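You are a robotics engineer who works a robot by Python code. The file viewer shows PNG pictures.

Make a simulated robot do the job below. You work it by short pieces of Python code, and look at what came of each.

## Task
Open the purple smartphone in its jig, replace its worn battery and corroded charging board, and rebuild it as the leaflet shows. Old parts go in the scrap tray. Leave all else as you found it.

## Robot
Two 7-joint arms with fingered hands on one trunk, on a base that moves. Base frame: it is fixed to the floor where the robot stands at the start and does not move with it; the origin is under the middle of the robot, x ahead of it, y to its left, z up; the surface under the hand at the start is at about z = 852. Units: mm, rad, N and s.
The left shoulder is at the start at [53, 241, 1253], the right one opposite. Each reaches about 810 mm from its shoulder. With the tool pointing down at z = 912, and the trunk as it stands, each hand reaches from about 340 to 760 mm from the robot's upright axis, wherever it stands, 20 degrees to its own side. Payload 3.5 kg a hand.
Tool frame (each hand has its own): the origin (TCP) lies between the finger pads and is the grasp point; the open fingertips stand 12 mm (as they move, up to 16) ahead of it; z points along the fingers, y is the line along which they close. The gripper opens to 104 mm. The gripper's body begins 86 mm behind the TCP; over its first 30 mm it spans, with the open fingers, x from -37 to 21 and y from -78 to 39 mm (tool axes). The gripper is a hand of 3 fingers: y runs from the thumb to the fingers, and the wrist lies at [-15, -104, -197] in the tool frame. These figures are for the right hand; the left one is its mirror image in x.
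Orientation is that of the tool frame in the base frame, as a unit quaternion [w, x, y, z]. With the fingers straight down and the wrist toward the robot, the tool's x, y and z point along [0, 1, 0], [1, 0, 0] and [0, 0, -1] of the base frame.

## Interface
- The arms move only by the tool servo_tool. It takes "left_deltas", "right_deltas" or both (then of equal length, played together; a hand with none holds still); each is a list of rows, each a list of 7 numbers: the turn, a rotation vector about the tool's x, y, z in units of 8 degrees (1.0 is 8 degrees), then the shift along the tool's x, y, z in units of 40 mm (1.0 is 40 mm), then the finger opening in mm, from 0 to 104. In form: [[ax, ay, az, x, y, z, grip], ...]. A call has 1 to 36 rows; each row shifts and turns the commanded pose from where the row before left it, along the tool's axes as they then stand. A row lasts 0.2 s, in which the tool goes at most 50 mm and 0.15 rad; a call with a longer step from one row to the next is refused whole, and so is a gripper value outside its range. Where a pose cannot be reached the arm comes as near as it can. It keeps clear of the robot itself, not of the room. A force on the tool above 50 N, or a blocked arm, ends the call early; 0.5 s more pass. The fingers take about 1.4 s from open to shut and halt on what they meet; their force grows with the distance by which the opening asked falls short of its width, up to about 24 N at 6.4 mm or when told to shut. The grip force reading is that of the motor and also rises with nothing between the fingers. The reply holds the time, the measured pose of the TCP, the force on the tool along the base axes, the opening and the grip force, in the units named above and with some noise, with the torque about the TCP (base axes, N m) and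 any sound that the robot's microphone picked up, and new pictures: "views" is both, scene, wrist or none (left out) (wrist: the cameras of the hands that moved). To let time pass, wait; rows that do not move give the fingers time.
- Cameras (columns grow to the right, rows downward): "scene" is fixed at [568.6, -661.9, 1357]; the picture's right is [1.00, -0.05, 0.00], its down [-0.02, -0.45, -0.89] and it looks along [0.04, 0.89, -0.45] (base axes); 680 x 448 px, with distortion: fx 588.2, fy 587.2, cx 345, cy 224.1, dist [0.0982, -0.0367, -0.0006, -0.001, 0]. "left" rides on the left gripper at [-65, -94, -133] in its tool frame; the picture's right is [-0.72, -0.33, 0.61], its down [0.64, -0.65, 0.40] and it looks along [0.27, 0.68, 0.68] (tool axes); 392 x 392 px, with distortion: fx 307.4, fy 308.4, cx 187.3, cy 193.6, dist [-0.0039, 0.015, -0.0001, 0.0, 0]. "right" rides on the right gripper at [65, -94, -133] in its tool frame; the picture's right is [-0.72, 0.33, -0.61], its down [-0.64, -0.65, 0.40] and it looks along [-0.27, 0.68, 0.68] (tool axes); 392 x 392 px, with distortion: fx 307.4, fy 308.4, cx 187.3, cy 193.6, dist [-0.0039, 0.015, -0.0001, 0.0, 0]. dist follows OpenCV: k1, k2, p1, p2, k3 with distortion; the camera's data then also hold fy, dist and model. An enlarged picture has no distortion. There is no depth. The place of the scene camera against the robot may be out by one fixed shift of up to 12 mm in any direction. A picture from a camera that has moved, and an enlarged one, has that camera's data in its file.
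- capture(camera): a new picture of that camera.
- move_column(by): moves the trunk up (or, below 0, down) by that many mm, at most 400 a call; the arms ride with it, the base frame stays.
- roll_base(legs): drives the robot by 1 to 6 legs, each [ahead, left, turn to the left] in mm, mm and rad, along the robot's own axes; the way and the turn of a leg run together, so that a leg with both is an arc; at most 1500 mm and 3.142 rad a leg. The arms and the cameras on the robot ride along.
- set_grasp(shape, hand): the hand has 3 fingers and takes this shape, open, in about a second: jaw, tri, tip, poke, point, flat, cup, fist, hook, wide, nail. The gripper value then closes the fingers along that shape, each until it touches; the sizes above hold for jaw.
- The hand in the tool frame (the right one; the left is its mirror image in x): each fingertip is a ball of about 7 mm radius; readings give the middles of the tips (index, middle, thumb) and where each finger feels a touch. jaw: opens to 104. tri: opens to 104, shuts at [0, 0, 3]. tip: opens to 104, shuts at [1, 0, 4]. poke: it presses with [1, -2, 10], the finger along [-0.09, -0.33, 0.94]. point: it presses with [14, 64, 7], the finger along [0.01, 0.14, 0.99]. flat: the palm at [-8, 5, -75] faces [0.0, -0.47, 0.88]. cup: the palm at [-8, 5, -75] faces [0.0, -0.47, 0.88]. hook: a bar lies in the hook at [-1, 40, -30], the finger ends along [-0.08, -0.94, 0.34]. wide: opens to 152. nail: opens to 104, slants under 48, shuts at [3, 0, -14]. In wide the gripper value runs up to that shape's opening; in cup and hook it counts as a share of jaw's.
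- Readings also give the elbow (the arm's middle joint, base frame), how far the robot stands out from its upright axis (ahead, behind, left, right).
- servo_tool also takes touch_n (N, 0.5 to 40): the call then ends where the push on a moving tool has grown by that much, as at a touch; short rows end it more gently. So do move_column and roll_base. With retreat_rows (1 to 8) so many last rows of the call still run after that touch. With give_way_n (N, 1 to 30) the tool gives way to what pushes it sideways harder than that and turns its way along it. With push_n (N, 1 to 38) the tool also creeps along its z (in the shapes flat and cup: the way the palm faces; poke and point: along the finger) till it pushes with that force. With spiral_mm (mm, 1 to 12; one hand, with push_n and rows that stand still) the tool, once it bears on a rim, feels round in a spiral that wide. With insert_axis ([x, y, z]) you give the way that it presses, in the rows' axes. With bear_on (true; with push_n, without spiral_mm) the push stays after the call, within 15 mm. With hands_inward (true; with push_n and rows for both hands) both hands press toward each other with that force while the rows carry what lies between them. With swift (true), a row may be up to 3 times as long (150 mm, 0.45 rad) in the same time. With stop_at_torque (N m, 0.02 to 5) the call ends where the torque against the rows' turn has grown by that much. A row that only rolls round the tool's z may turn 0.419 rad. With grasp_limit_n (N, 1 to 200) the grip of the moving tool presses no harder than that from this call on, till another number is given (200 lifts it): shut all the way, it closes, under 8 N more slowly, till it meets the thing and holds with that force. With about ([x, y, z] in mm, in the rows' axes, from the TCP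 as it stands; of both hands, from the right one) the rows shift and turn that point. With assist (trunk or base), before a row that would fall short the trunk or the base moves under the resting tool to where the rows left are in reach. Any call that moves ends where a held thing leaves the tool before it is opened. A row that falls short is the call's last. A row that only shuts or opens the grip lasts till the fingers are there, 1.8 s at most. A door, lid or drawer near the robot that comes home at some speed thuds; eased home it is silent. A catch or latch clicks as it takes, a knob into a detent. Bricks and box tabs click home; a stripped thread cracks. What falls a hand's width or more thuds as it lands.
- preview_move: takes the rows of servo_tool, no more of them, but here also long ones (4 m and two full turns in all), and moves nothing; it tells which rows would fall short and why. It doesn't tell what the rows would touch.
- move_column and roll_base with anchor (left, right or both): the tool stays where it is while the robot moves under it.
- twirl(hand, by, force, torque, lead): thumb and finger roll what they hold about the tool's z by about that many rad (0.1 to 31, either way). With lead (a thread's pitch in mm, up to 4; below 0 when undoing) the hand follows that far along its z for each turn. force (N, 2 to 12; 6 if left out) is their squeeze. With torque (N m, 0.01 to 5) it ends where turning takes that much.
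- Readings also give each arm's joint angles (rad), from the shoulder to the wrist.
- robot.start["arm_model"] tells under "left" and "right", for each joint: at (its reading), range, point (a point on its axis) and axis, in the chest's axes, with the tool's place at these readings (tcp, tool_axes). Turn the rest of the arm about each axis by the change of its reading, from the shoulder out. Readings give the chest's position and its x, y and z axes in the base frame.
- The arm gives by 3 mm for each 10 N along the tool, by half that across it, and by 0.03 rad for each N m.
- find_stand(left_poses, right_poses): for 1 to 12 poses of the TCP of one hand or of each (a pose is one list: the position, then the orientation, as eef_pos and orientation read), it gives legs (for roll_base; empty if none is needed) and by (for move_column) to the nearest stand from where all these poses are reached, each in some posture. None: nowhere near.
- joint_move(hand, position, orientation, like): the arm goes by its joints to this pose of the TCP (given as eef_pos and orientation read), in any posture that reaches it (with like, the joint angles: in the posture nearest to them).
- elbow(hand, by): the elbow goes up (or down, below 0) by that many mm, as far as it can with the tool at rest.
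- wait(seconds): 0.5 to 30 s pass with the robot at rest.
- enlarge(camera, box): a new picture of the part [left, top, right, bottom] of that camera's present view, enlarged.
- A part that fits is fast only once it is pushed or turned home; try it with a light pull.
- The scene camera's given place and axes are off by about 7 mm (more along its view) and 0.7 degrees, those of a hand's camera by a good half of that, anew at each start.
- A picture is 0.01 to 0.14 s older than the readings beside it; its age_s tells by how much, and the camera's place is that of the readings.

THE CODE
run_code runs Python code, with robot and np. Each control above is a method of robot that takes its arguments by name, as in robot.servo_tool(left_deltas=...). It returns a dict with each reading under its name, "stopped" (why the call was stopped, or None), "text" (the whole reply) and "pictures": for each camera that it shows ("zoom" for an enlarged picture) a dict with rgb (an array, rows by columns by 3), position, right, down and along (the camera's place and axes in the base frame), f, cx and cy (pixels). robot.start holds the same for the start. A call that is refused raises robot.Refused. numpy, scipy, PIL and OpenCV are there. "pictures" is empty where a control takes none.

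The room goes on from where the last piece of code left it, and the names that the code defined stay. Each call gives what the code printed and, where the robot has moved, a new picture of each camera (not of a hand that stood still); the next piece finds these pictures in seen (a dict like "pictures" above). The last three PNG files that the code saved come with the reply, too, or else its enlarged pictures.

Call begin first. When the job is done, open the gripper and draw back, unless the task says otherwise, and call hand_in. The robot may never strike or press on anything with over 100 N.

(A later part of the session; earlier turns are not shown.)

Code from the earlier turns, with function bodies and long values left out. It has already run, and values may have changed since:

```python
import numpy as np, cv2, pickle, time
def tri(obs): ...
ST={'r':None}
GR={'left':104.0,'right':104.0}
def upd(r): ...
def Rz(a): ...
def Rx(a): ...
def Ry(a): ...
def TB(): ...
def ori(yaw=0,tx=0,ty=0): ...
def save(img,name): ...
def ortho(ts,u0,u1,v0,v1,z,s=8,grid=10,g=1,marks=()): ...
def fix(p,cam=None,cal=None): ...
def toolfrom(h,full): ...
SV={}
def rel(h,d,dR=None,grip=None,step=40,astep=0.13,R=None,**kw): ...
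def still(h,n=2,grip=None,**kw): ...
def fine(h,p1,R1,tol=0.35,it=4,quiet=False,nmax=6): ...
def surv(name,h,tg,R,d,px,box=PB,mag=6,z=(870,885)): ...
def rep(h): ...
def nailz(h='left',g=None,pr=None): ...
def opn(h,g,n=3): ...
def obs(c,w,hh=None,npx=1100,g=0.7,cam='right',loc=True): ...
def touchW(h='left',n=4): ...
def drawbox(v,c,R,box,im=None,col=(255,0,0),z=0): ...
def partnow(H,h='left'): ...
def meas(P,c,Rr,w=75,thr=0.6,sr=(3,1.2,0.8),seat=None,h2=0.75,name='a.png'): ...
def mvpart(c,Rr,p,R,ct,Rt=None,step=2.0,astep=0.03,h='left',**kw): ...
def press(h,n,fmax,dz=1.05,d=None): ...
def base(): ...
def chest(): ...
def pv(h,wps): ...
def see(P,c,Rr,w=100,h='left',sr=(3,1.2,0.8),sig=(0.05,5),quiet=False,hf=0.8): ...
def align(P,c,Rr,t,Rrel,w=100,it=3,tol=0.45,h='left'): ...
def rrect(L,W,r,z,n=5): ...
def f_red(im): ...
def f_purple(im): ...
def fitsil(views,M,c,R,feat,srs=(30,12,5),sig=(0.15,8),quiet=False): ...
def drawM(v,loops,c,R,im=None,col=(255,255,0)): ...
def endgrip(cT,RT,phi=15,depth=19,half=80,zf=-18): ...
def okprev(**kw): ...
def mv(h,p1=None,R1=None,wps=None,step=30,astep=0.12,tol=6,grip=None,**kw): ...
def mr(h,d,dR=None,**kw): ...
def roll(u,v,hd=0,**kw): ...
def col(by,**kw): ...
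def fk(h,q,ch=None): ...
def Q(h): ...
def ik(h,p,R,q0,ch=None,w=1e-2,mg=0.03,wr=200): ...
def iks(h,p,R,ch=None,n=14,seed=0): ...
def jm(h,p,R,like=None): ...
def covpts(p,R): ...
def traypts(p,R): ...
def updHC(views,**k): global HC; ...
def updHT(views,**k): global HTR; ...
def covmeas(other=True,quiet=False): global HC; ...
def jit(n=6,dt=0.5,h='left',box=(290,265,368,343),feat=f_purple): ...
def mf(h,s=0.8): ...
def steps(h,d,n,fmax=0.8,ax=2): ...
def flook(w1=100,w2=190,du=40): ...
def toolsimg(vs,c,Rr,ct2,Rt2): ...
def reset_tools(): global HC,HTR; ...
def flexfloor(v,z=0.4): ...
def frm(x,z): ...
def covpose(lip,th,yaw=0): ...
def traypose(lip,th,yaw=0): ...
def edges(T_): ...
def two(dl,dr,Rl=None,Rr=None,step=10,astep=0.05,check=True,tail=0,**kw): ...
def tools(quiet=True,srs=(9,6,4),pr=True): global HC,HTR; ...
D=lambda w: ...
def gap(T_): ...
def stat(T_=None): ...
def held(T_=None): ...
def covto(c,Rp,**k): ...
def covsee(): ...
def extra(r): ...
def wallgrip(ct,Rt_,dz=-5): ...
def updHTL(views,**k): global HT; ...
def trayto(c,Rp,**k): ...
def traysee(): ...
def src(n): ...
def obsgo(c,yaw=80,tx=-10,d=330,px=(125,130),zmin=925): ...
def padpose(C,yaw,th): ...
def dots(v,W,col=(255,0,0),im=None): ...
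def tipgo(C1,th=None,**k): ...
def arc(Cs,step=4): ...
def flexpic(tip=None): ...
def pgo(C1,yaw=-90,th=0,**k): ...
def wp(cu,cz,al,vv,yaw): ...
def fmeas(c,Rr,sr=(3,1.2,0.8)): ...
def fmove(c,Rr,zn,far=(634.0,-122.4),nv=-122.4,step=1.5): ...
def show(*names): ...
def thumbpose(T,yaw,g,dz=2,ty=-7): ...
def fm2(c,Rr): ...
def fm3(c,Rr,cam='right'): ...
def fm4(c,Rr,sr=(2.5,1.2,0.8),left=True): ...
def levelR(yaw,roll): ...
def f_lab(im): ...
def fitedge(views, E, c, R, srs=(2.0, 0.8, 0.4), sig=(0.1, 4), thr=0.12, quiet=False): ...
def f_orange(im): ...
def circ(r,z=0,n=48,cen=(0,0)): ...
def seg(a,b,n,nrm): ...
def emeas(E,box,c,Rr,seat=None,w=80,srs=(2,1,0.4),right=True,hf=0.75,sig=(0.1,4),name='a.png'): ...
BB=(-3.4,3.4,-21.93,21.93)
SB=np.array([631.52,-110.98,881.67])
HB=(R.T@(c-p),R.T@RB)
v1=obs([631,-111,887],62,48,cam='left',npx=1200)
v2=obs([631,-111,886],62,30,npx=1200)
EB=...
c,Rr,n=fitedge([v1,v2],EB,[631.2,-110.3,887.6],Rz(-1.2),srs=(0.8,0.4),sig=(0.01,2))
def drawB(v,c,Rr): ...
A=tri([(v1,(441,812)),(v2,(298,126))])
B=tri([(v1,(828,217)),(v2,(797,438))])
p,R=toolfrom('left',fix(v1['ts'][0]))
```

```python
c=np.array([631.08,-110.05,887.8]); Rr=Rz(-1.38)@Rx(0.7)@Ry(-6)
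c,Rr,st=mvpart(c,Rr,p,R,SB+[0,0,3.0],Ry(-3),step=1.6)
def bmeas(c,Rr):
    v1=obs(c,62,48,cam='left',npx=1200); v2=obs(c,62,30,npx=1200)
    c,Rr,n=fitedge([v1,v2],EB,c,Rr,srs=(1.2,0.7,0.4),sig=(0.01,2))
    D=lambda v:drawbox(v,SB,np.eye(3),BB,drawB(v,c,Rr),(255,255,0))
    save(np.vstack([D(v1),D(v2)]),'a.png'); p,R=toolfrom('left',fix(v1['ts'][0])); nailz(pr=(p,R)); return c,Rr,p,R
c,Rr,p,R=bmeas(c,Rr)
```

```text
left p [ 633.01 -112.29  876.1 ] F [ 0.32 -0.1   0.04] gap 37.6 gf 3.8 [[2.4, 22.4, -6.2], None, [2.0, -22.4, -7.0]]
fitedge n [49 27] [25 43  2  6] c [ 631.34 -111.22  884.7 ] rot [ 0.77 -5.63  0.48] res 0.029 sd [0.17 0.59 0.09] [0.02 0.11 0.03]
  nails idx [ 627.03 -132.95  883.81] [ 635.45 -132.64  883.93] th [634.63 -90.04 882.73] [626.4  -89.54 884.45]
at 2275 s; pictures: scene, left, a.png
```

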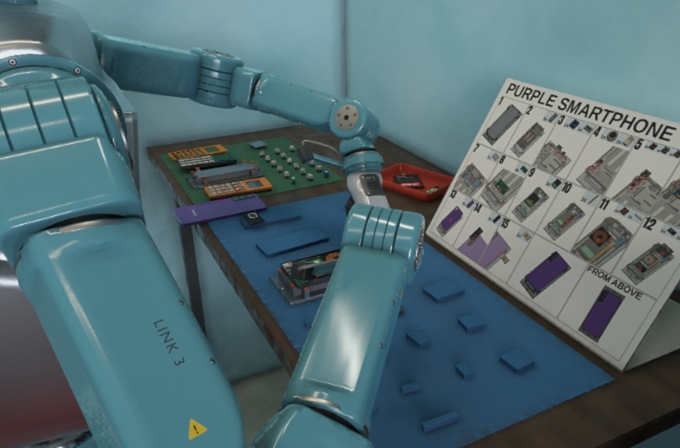

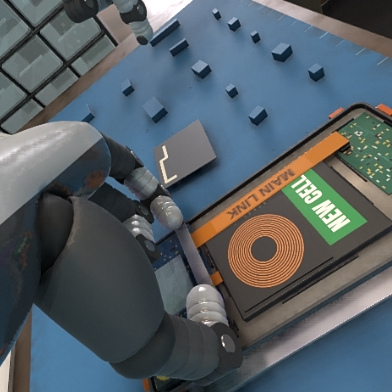

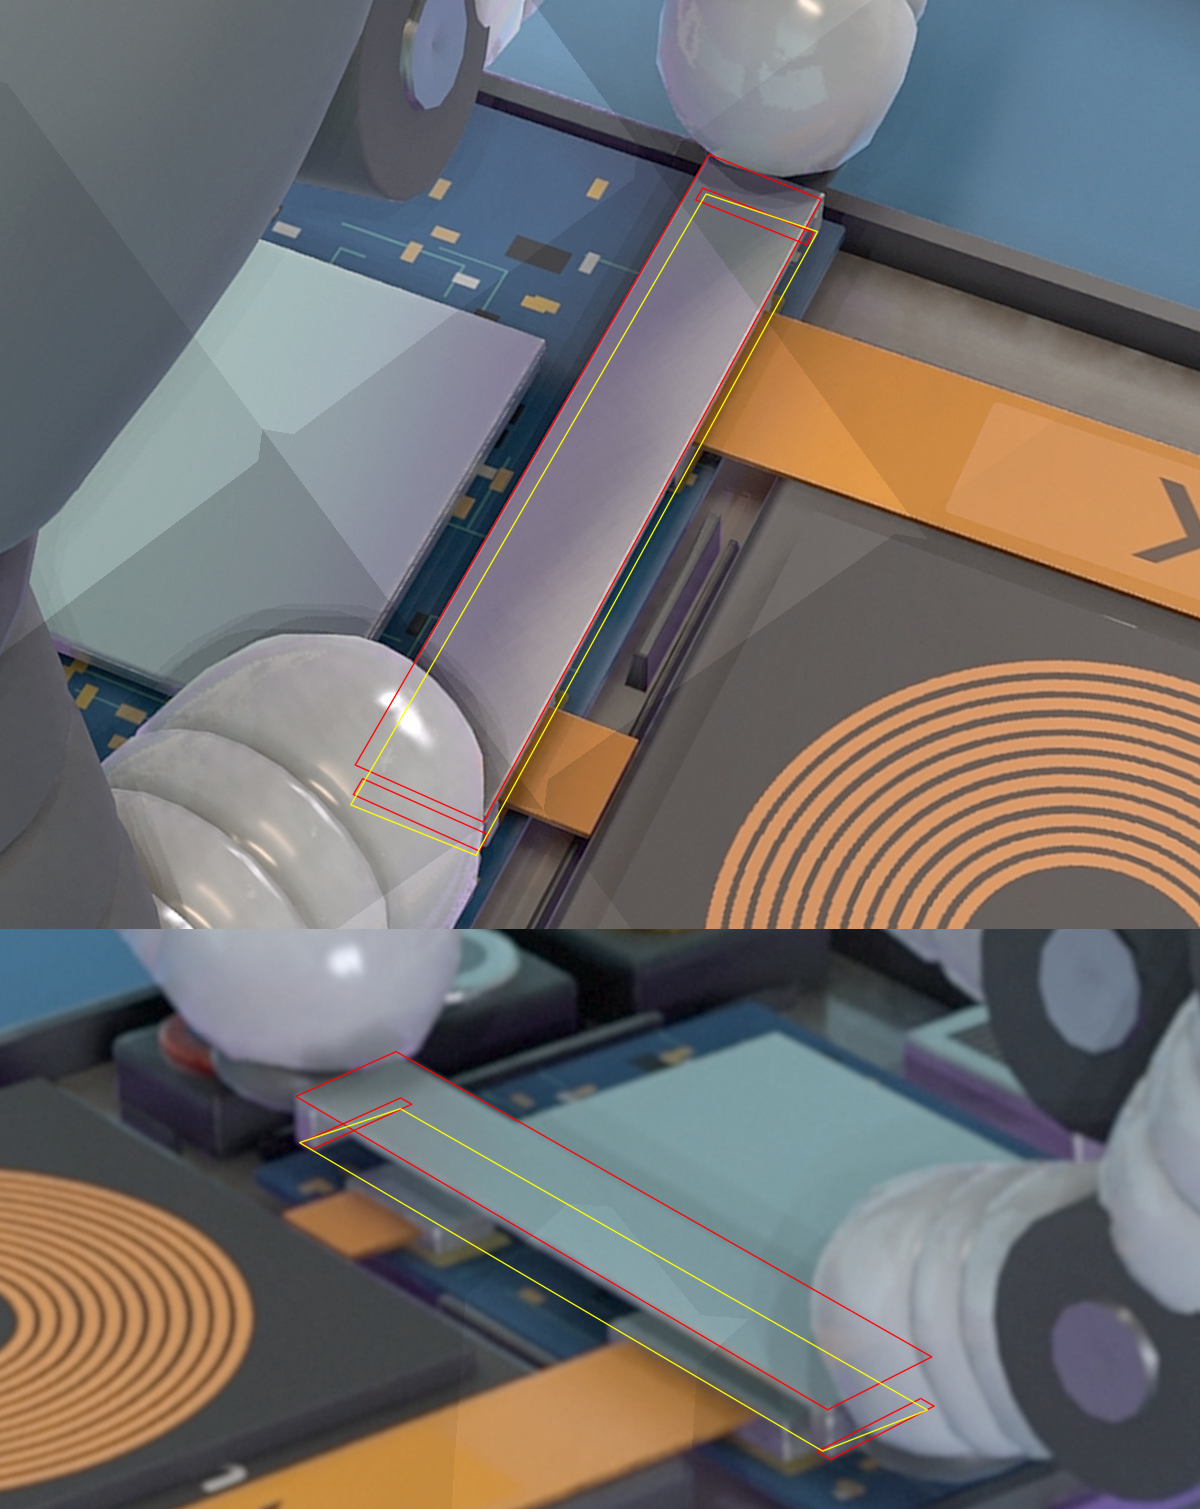

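```python
print(press('left',5,1.8,d=[0.06,0.12,-1.05])); c,Rr,p,R=bmeas(SB+[0,0,0.3],Ry(-2))
```

```text
left p [ 631.56 -111.85  873.5 ] F [-0.05  0.03 -0.12] gap 37.6 gf 3.1 [[1.8, 21.9, -7.0], None, [2.1, -21.9, -6.9]]
   left p [ 634.24 -110.54  872.1 ] F [ 0.13 -0.15 -0.14] gap 37.2 gf 3.8 [[2.8, 22.2, -8.4], None, [-0.8, -21.6, -6.2]]
   left p [ 633.33 -111.11  872.3 ] F [-0.02  0.13  0.79] gap 37.2 gf 3.8 [[1.6, 21.9, -7.6], None, [0.7, -23.4, -7.7]]
   left p [ 633.29 -111.2   872.1 ] F [0.29 0.32 2.42] gap 37.2 gf 3.4 [[2.0, 22.1, -7.9], None, [0.2, -24.4, -6.6]]
force
fitedge n [49 42] [41 42  2  6] c [ 631.41 -110.14  881.78] rot [ 0.91 -3.44  1.88] res 0.032 sd [0.16 0.39 0.09] [0.02 0.09 0.03]
  nails idx [ 627.52 -131.85  880.93] [ 635.94 -131.54  881.05] th [635.13 -89.33 879.89] [626.9  -88.84 881.61]
at 2280 s; pictures: scene, a.png
```

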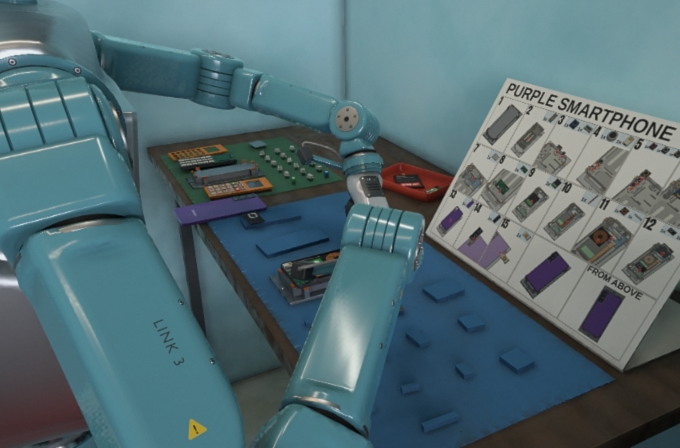

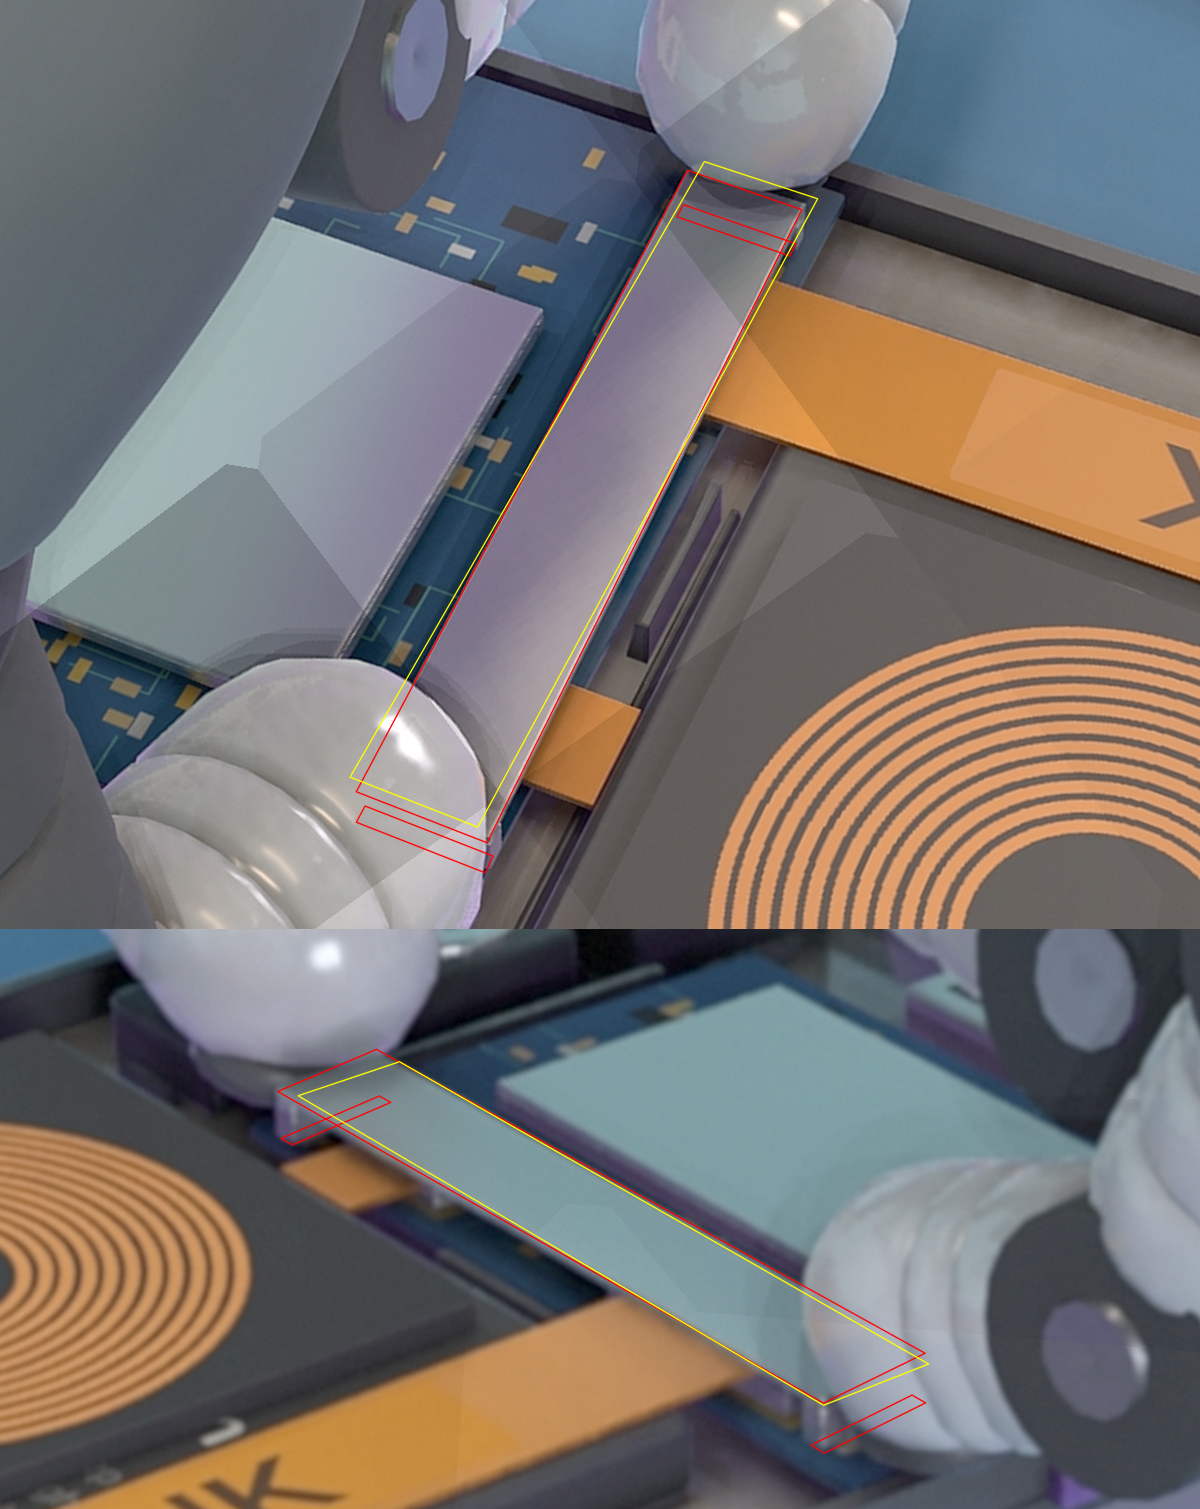

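```python
rel('left',[0,0,0.5]); r=still('left',3,grip=43); rep('left'); rel('left',[0,0,8],step=2); rep('left')
still('left',3,grip=16,grasp_limit_n=200); c,Rr,p,R=bmeas(SB+[0,0.7,0],Rz(1.8)); W=nailz(); print(W.mean(0))
```

```text
left p [ 632.75 -111.18  871.5 ] F [-0.03 -1.24  2.24] gap 43.1 gf 0.2 [None, None, [-0.4, -32.1, -7.6]]
   left p [ 633.38 -110.26  879.4 ] F [0.53 0.2  0.3 ] gap 44.1 gf 0.0 None
  >> heard: pop
fitedge n [34 45] [31 39  9] c [ 631.38 -109.94  881.54] rot [ 0.59 -4.2   2.01] res 0.022 sd [0.1  0.34 0.07] [0.02 0.04 0.03]
  nails idx [ 626.61 -121.29  888.11] [ 635.04 -120.98  888.23] th [634.02 -99.28 887.23] [625.79 -98.78 888.94]
  nails idx [ 626.59 -121.27  888.12] [ 635.02 -120.96  888.24] th [634.   -99.25 887.24] [625.77 -98.76 888.95]
[ 630.35 -110.06  888.14]
at 2285 s; pictures: scene, left, a.png
```

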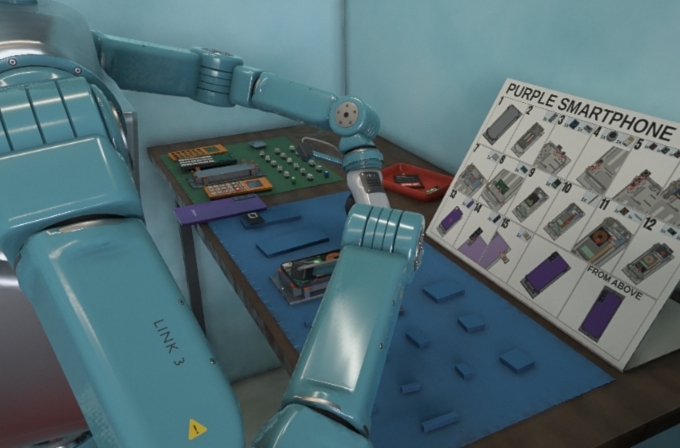

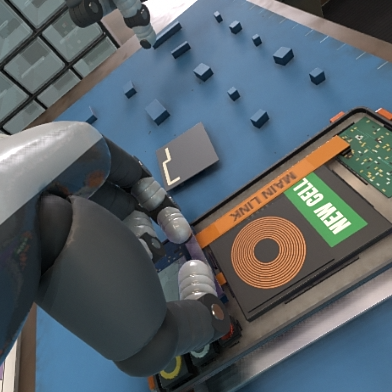

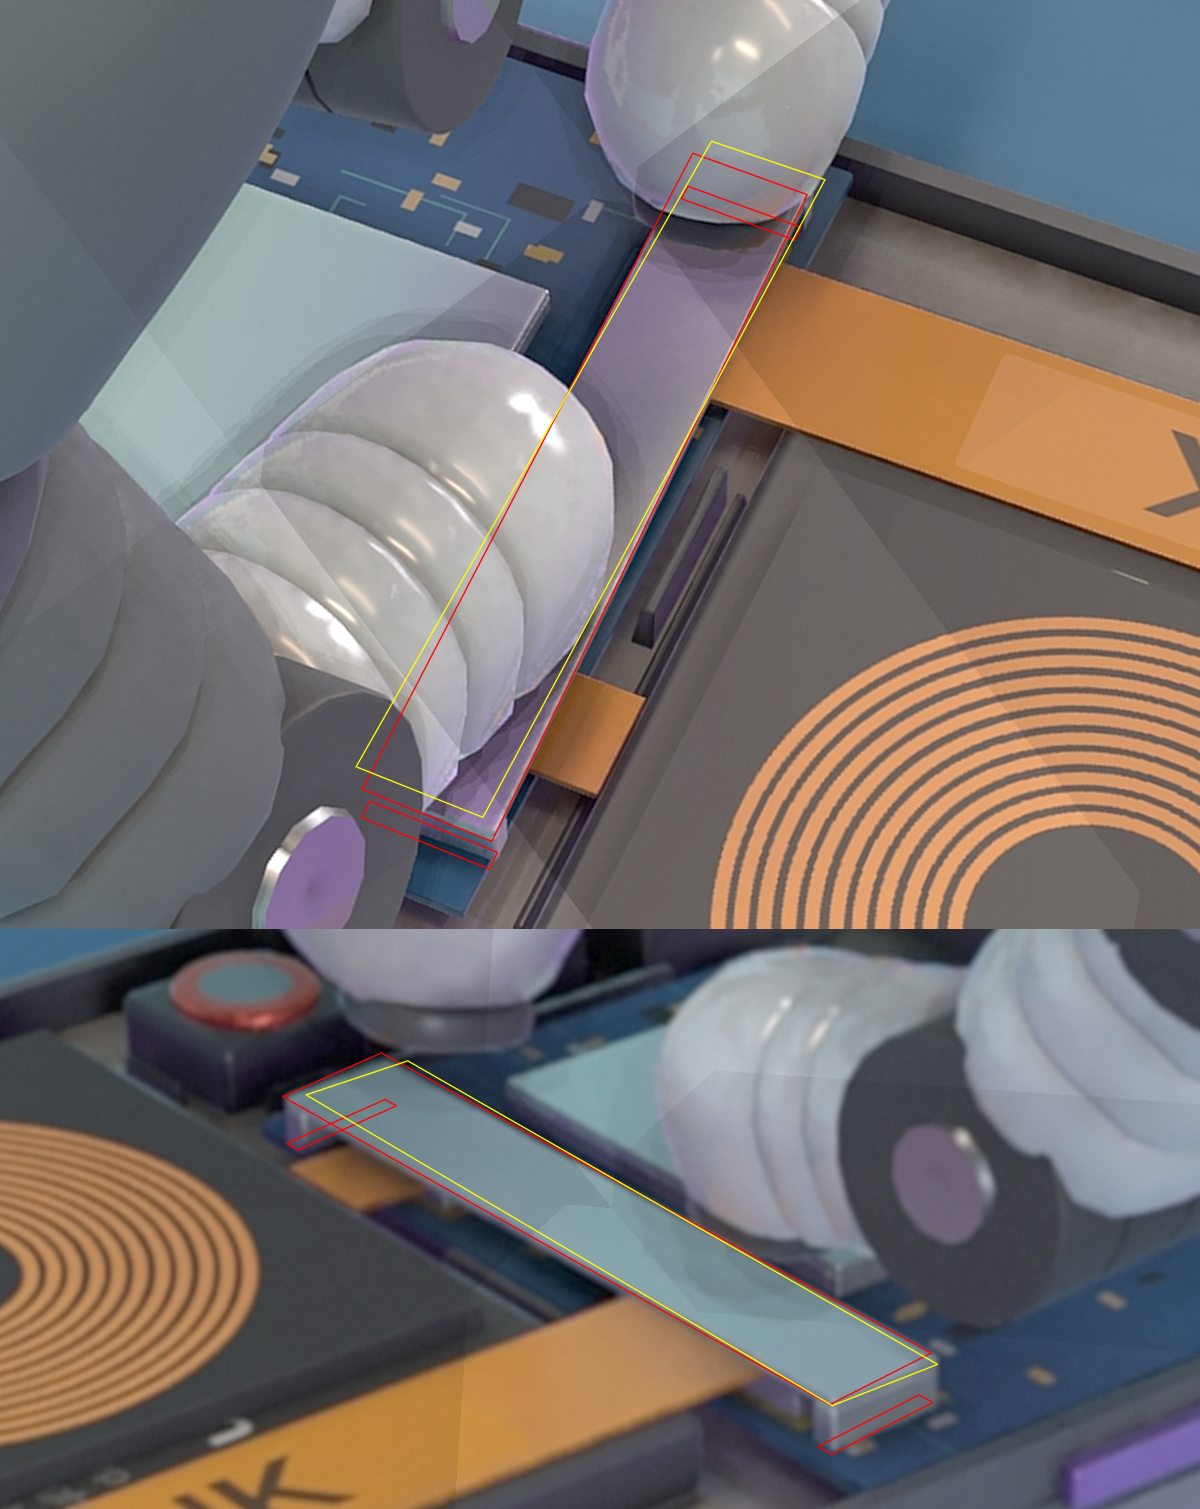

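```python
mr('left',[0,0,30],step=10); opn('left',44)
ts=surv('Q1','left',[635,-95,880],ori(-45,20,-8),210,(275,150),box=(600,680,-140,-60))
im0=ortho(SV['P9']['ts'],600,680,-140,-60,881,s=9,grid=10,g=0.7); im1=ortho(ts,600,680,-140,-60,881,s=9,grid=10,g=0.7)
v=obs([640,-80,880],60,30,npx=1440)
save(np.vstack([np.hstack([im0,im1]),v['rgb']]),'a.png'); print(SV.keys())
```

```text
locate left n 7 d [0.23 0.14 0.31] rot [-0.12  0.02 -0.04] res 0.21 [np.int64(29), np.int64(3), np.int64(2), np.int64(31), np.int64(32), np.int64(0), np.int64(33)]
cam [ 605.8   -25.35 1070.63]
dict_keys(['L1', 'R1', 'L2', 'P1', 'P2', 'P3', 'P4', 'P5', 'P6', 'T1', 'P7', 'P8', 'P9', 'P10', 'N1', 'E1', 'E2', 'E3', 'N2', 'E4', 'F1', 'room1', 'room2', 'room3', 'C1', 'S1', 'TR1', 'Q1'])
at 2289 s; pictures: scene, left, a.png
```

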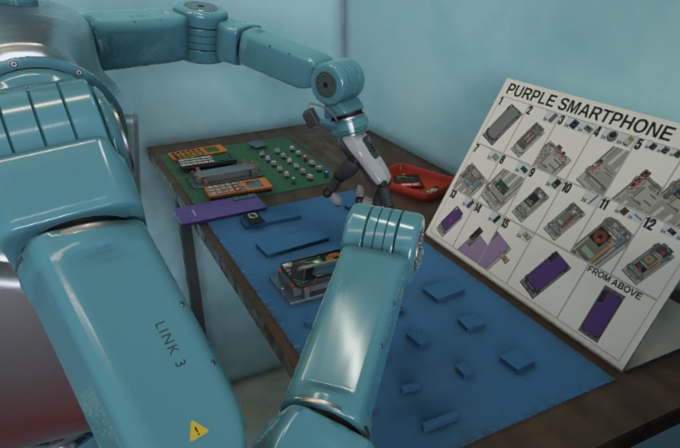

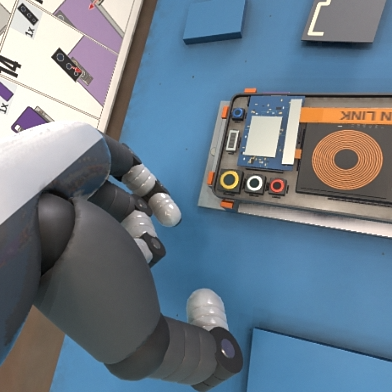

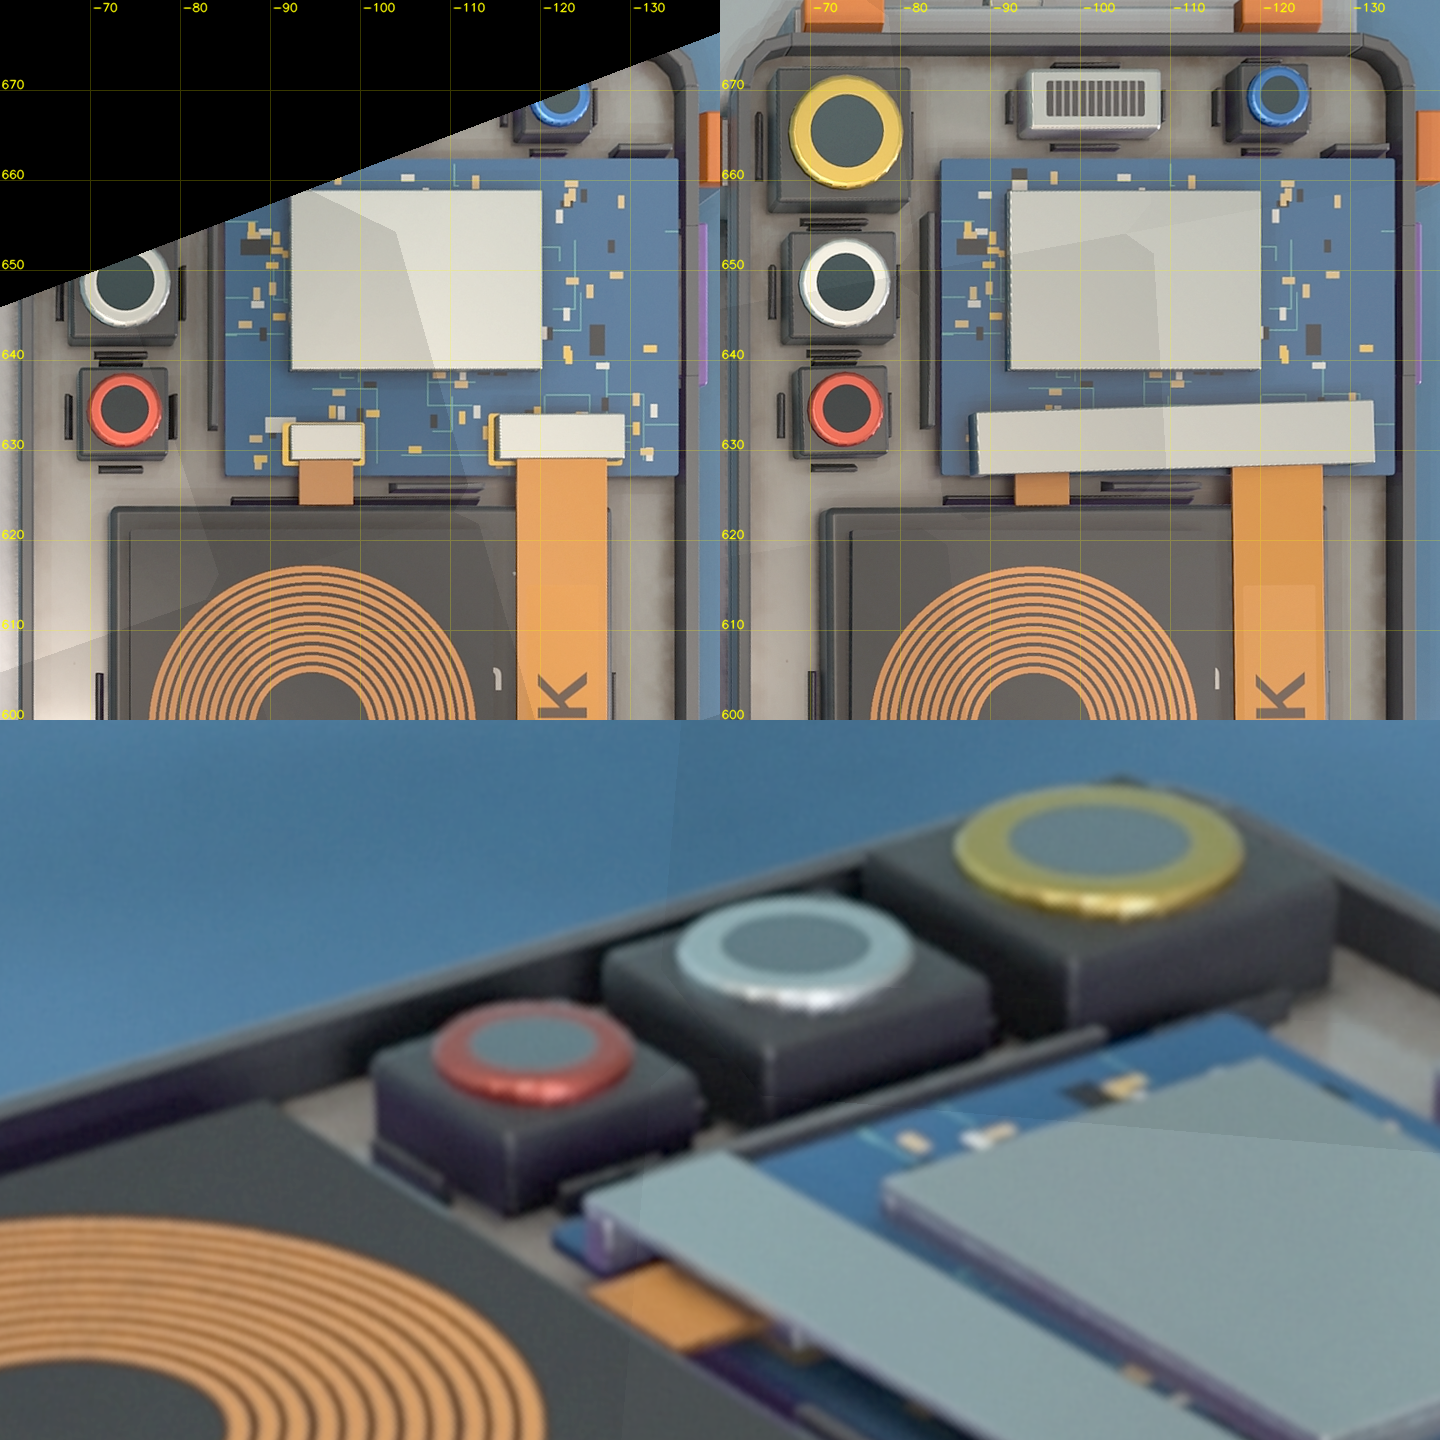

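```python
upd(robot.set_grasp(shape='poke',hand='left')); GR['left']=104; print(ST['r']['left_fingertips'])
def pokeat(X,yaw=-45,h='left',off=(-3.0,3.0,11.0),above=3.5,tx=0,ty=0,pre=18):
    R=ori(yaw,tx,ty); p=np.array(X,float)-R@np.array(off)
    mv(h,p+[0,0,pre],R,step=20); return fine(h,p+[0,0,above],R,it=2,tol=0.6)
p,R=pokeat([634.5,-73.8,882.0],above=5)
v=obs([636,-76,884],45,28,npx=1000); save(v['rgb'],'b.png')
print(press('left',8,4.0)); touchW(n=1)
v=obs([636,-76,884],45,28,npx=1000); save(v['rgb'],'a.png')
```

```text
[[-1.0, 6.3, 5.2], [10.2, -3.3, -42.5], [-10.8, 1.4, -39.7]]
 fine left n 6 e [ -0.03  -0.03 -13.37] er [-0.04 -0.15  0.11]
 fine left n 6 e [-0.55 -0.09  0.41] er [0.15 0.3  0.11]
   left p [636.31 -69.1  896.2 ] F [-0.22  0.23  0.05] gap 0.0 gf 0.1 None
   left p [634.83 -68.98 895.5 ] F [-0.29 -0.41 -0.05] gap 0.0 gf 0.0 None
   left p [637.56 -70.22 894.1 ] F [-0.2   0.33  0.16] gap 0.0 gf 0.0 None
   left p [635.99 -68.85 893.  ] F [-0.28  0.41  0.13] gap 0.0 gf 0.1 None
   left p [635.73 -70.38 891.1 ] F [ 0.08  0.24 -0.18] gap 0.0 gf 0.0 None
   left p [635.16 -69.46 890.5 ] F [0.17 0.01 0.13] gap 0.0 gf 0.1 [[-5.0, 4.0, 11.3], None, None]
  >> heard: snap
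   left p [635.66 -69.58 890.5 ] F [0.68 0.32 2.51] gap 0.0 gf 0.1 [[-4.6, 3.1, 10.9], None, None]
heard
   idx [-4.1  3.2 10.8] mid None th None F [0.5 0.4 2.1] gap,gf [0. 0.] tips [ -1.5   0.4   3.   -5.7  -2.9 -41.4]
   tcp [635.32 -69.73 890.9 ] touch world [array([634.7, -74.9, 880.1]), None, None]
at 2302 s; pictures: scene, left, b.png, a.png
```

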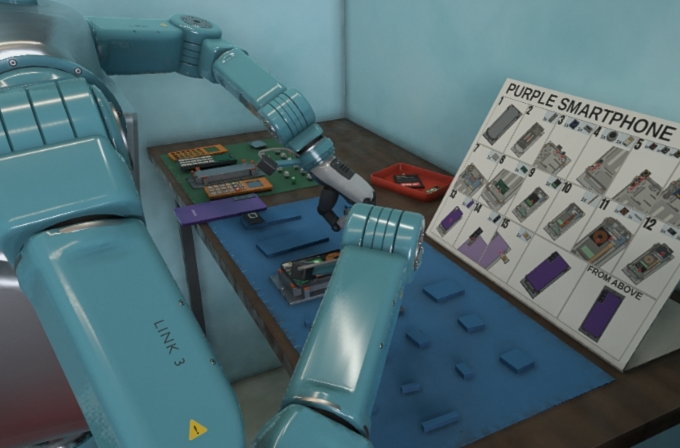

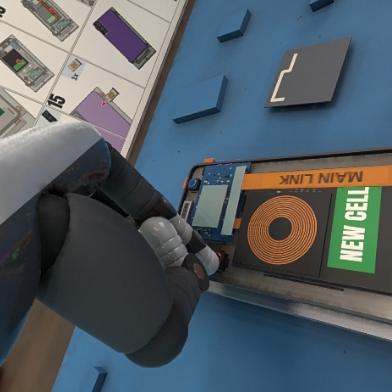

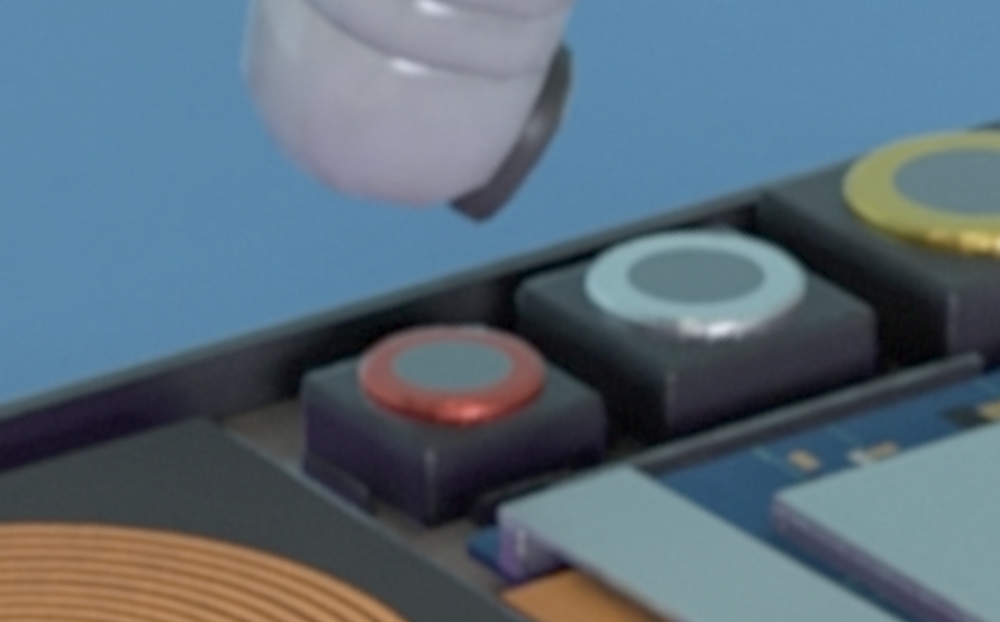

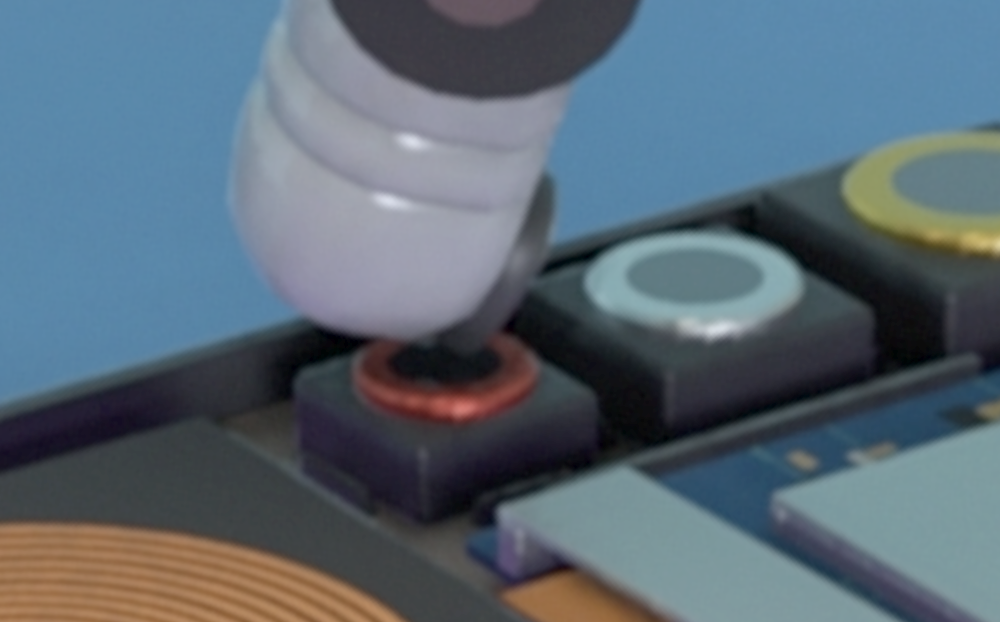

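```python
show('upd')
_upd0=upd; HEARD=[]
def upd(r):
    t=r.get('text','')
    for l in t.split('\n'):
        if 'heard' in l: HEARD.append((r.get('time_s'),l)); print('  !!',r.get('time_s'),l)
    return _upd0(r)
rel('left',[0,0,5],step=1.7)
p,R=pokeat([631.4,-110.5,881.67],off=(-4.6,3.4,11.0),above=3,pre=10)
print(press('left',7,4.5)); touchW(n=1)
c,Rr,p,R=bmeas(SB+[0,0.3,0],Rz(1.0))
```

```text
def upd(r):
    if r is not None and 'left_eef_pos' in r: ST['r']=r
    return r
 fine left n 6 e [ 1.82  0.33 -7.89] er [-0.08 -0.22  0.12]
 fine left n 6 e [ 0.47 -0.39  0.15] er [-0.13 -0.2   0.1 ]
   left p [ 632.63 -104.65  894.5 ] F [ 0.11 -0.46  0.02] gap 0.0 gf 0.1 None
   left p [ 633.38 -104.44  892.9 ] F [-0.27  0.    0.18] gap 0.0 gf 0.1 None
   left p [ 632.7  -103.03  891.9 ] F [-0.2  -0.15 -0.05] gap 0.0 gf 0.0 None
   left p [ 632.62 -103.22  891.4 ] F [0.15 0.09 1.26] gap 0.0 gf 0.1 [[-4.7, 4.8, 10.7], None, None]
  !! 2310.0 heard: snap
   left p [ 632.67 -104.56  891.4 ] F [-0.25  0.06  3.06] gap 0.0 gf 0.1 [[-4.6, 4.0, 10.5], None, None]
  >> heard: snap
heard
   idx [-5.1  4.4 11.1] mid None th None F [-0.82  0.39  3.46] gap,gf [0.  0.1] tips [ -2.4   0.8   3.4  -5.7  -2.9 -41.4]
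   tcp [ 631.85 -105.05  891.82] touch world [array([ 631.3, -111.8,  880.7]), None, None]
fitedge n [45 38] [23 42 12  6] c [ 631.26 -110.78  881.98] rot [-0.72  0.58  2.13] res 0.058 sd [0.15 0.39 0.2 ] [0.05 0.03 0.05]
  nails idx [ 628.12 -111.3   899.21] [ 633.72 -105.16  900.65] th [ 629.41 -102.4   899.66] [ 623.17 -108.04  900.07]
at 2311 s; pictures: scene, left, a.png
```

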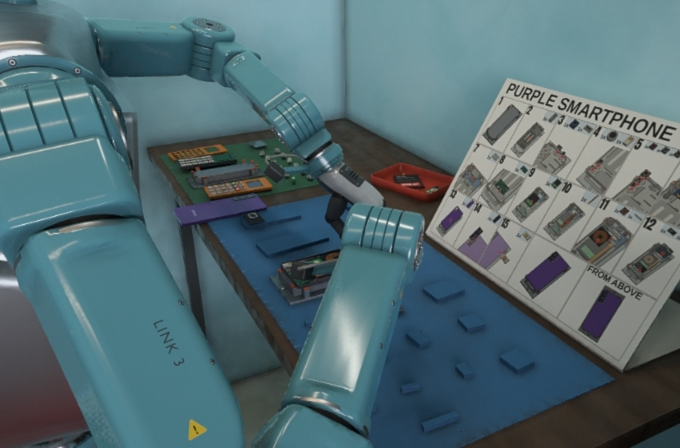

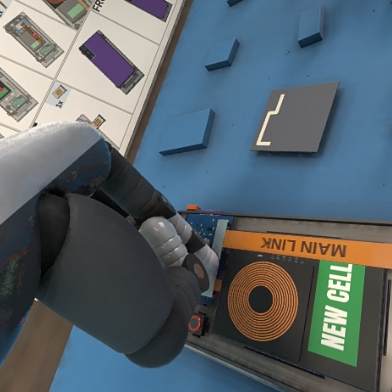

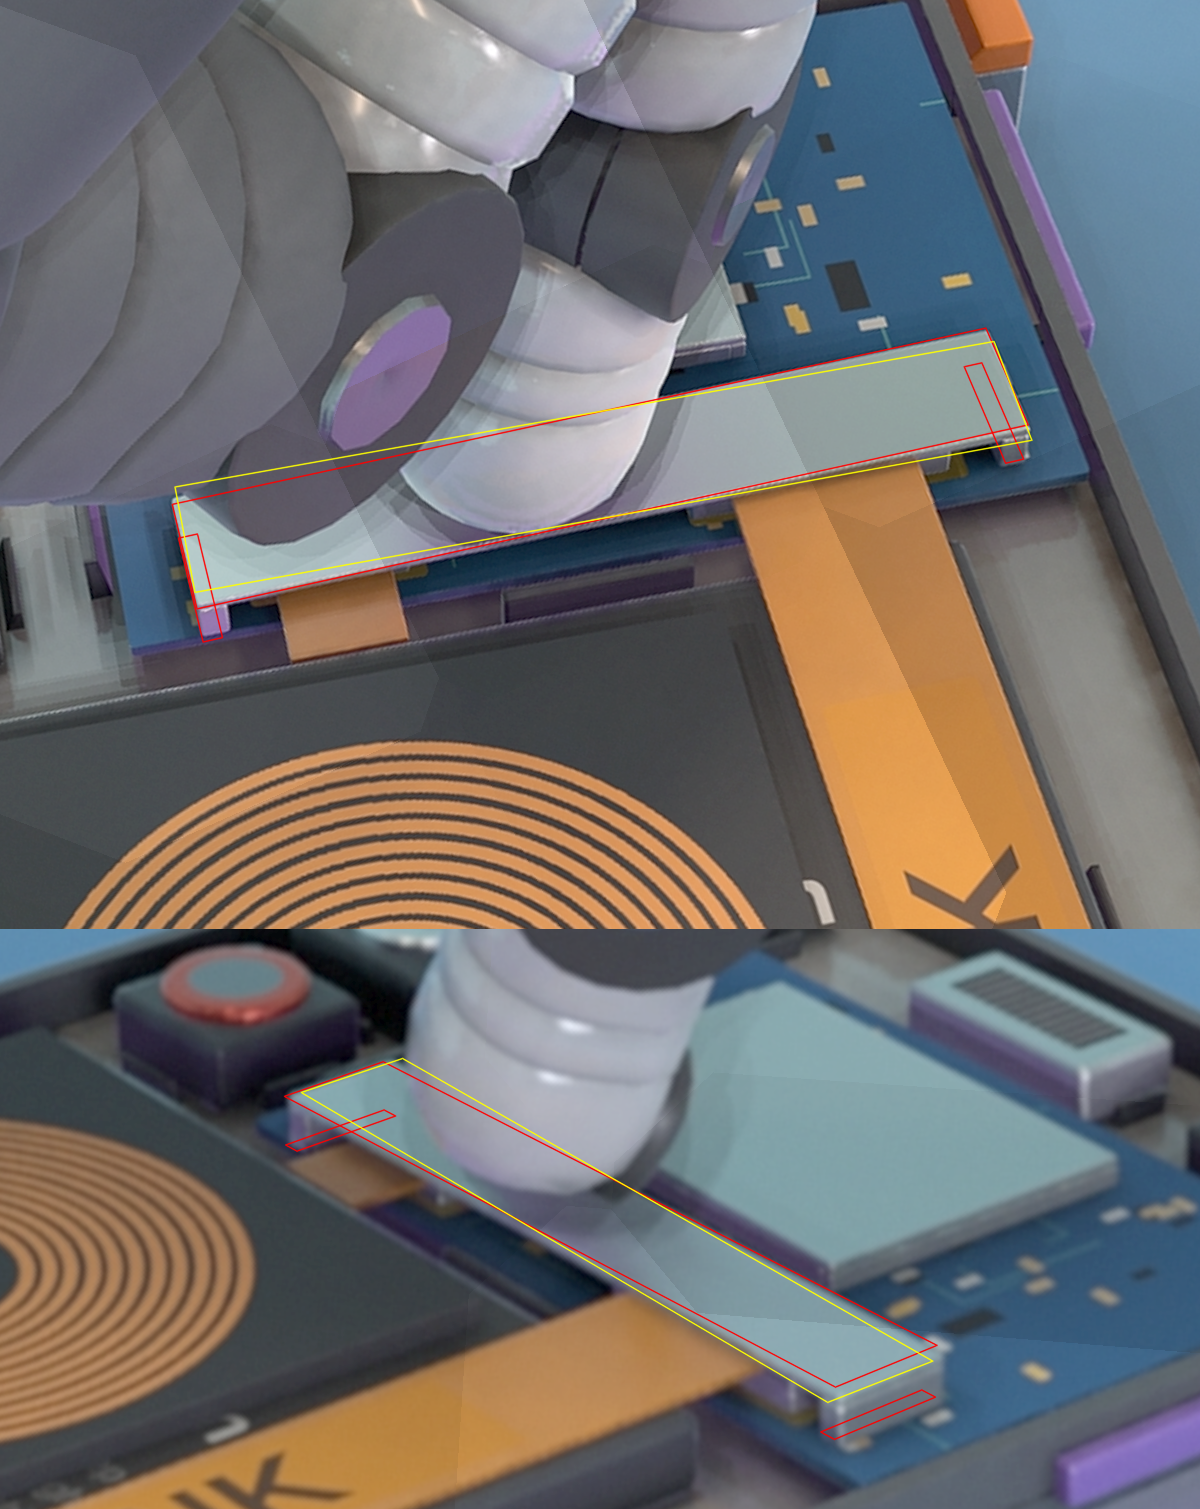

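```python
rel('left',[0,0,5],step=1.7); mr('left',[0,0,25],step=12)
ts=surv('Q2','left',[595,-100,880],ori(-45,20,-8),250,(275,140),box=(510,680,-140,-60))
im1=ortho(ts,510,680,-140,-60,880,s=8,grid=10,g=0.7); im0=ortho(SV['P1']['ts'],510,680,-140,-60,882,s=8,grid=10,g=0.7)
save(np.hstack([im0,im1]),'a.png')
```

```text
locate left n 7 d [ 0.14  0.61 -0.02] rot [-0.05 -0.04 -0.04] res 0.16 [np.int64(28), np.int64(29), np.int64(17), np.int64(5), np.int64(10), np.int64(19), np.int64(4)]
cam [ 559.82   -9.6  1104.39]
at 2314 s; pictures: scene, left, a.png
```

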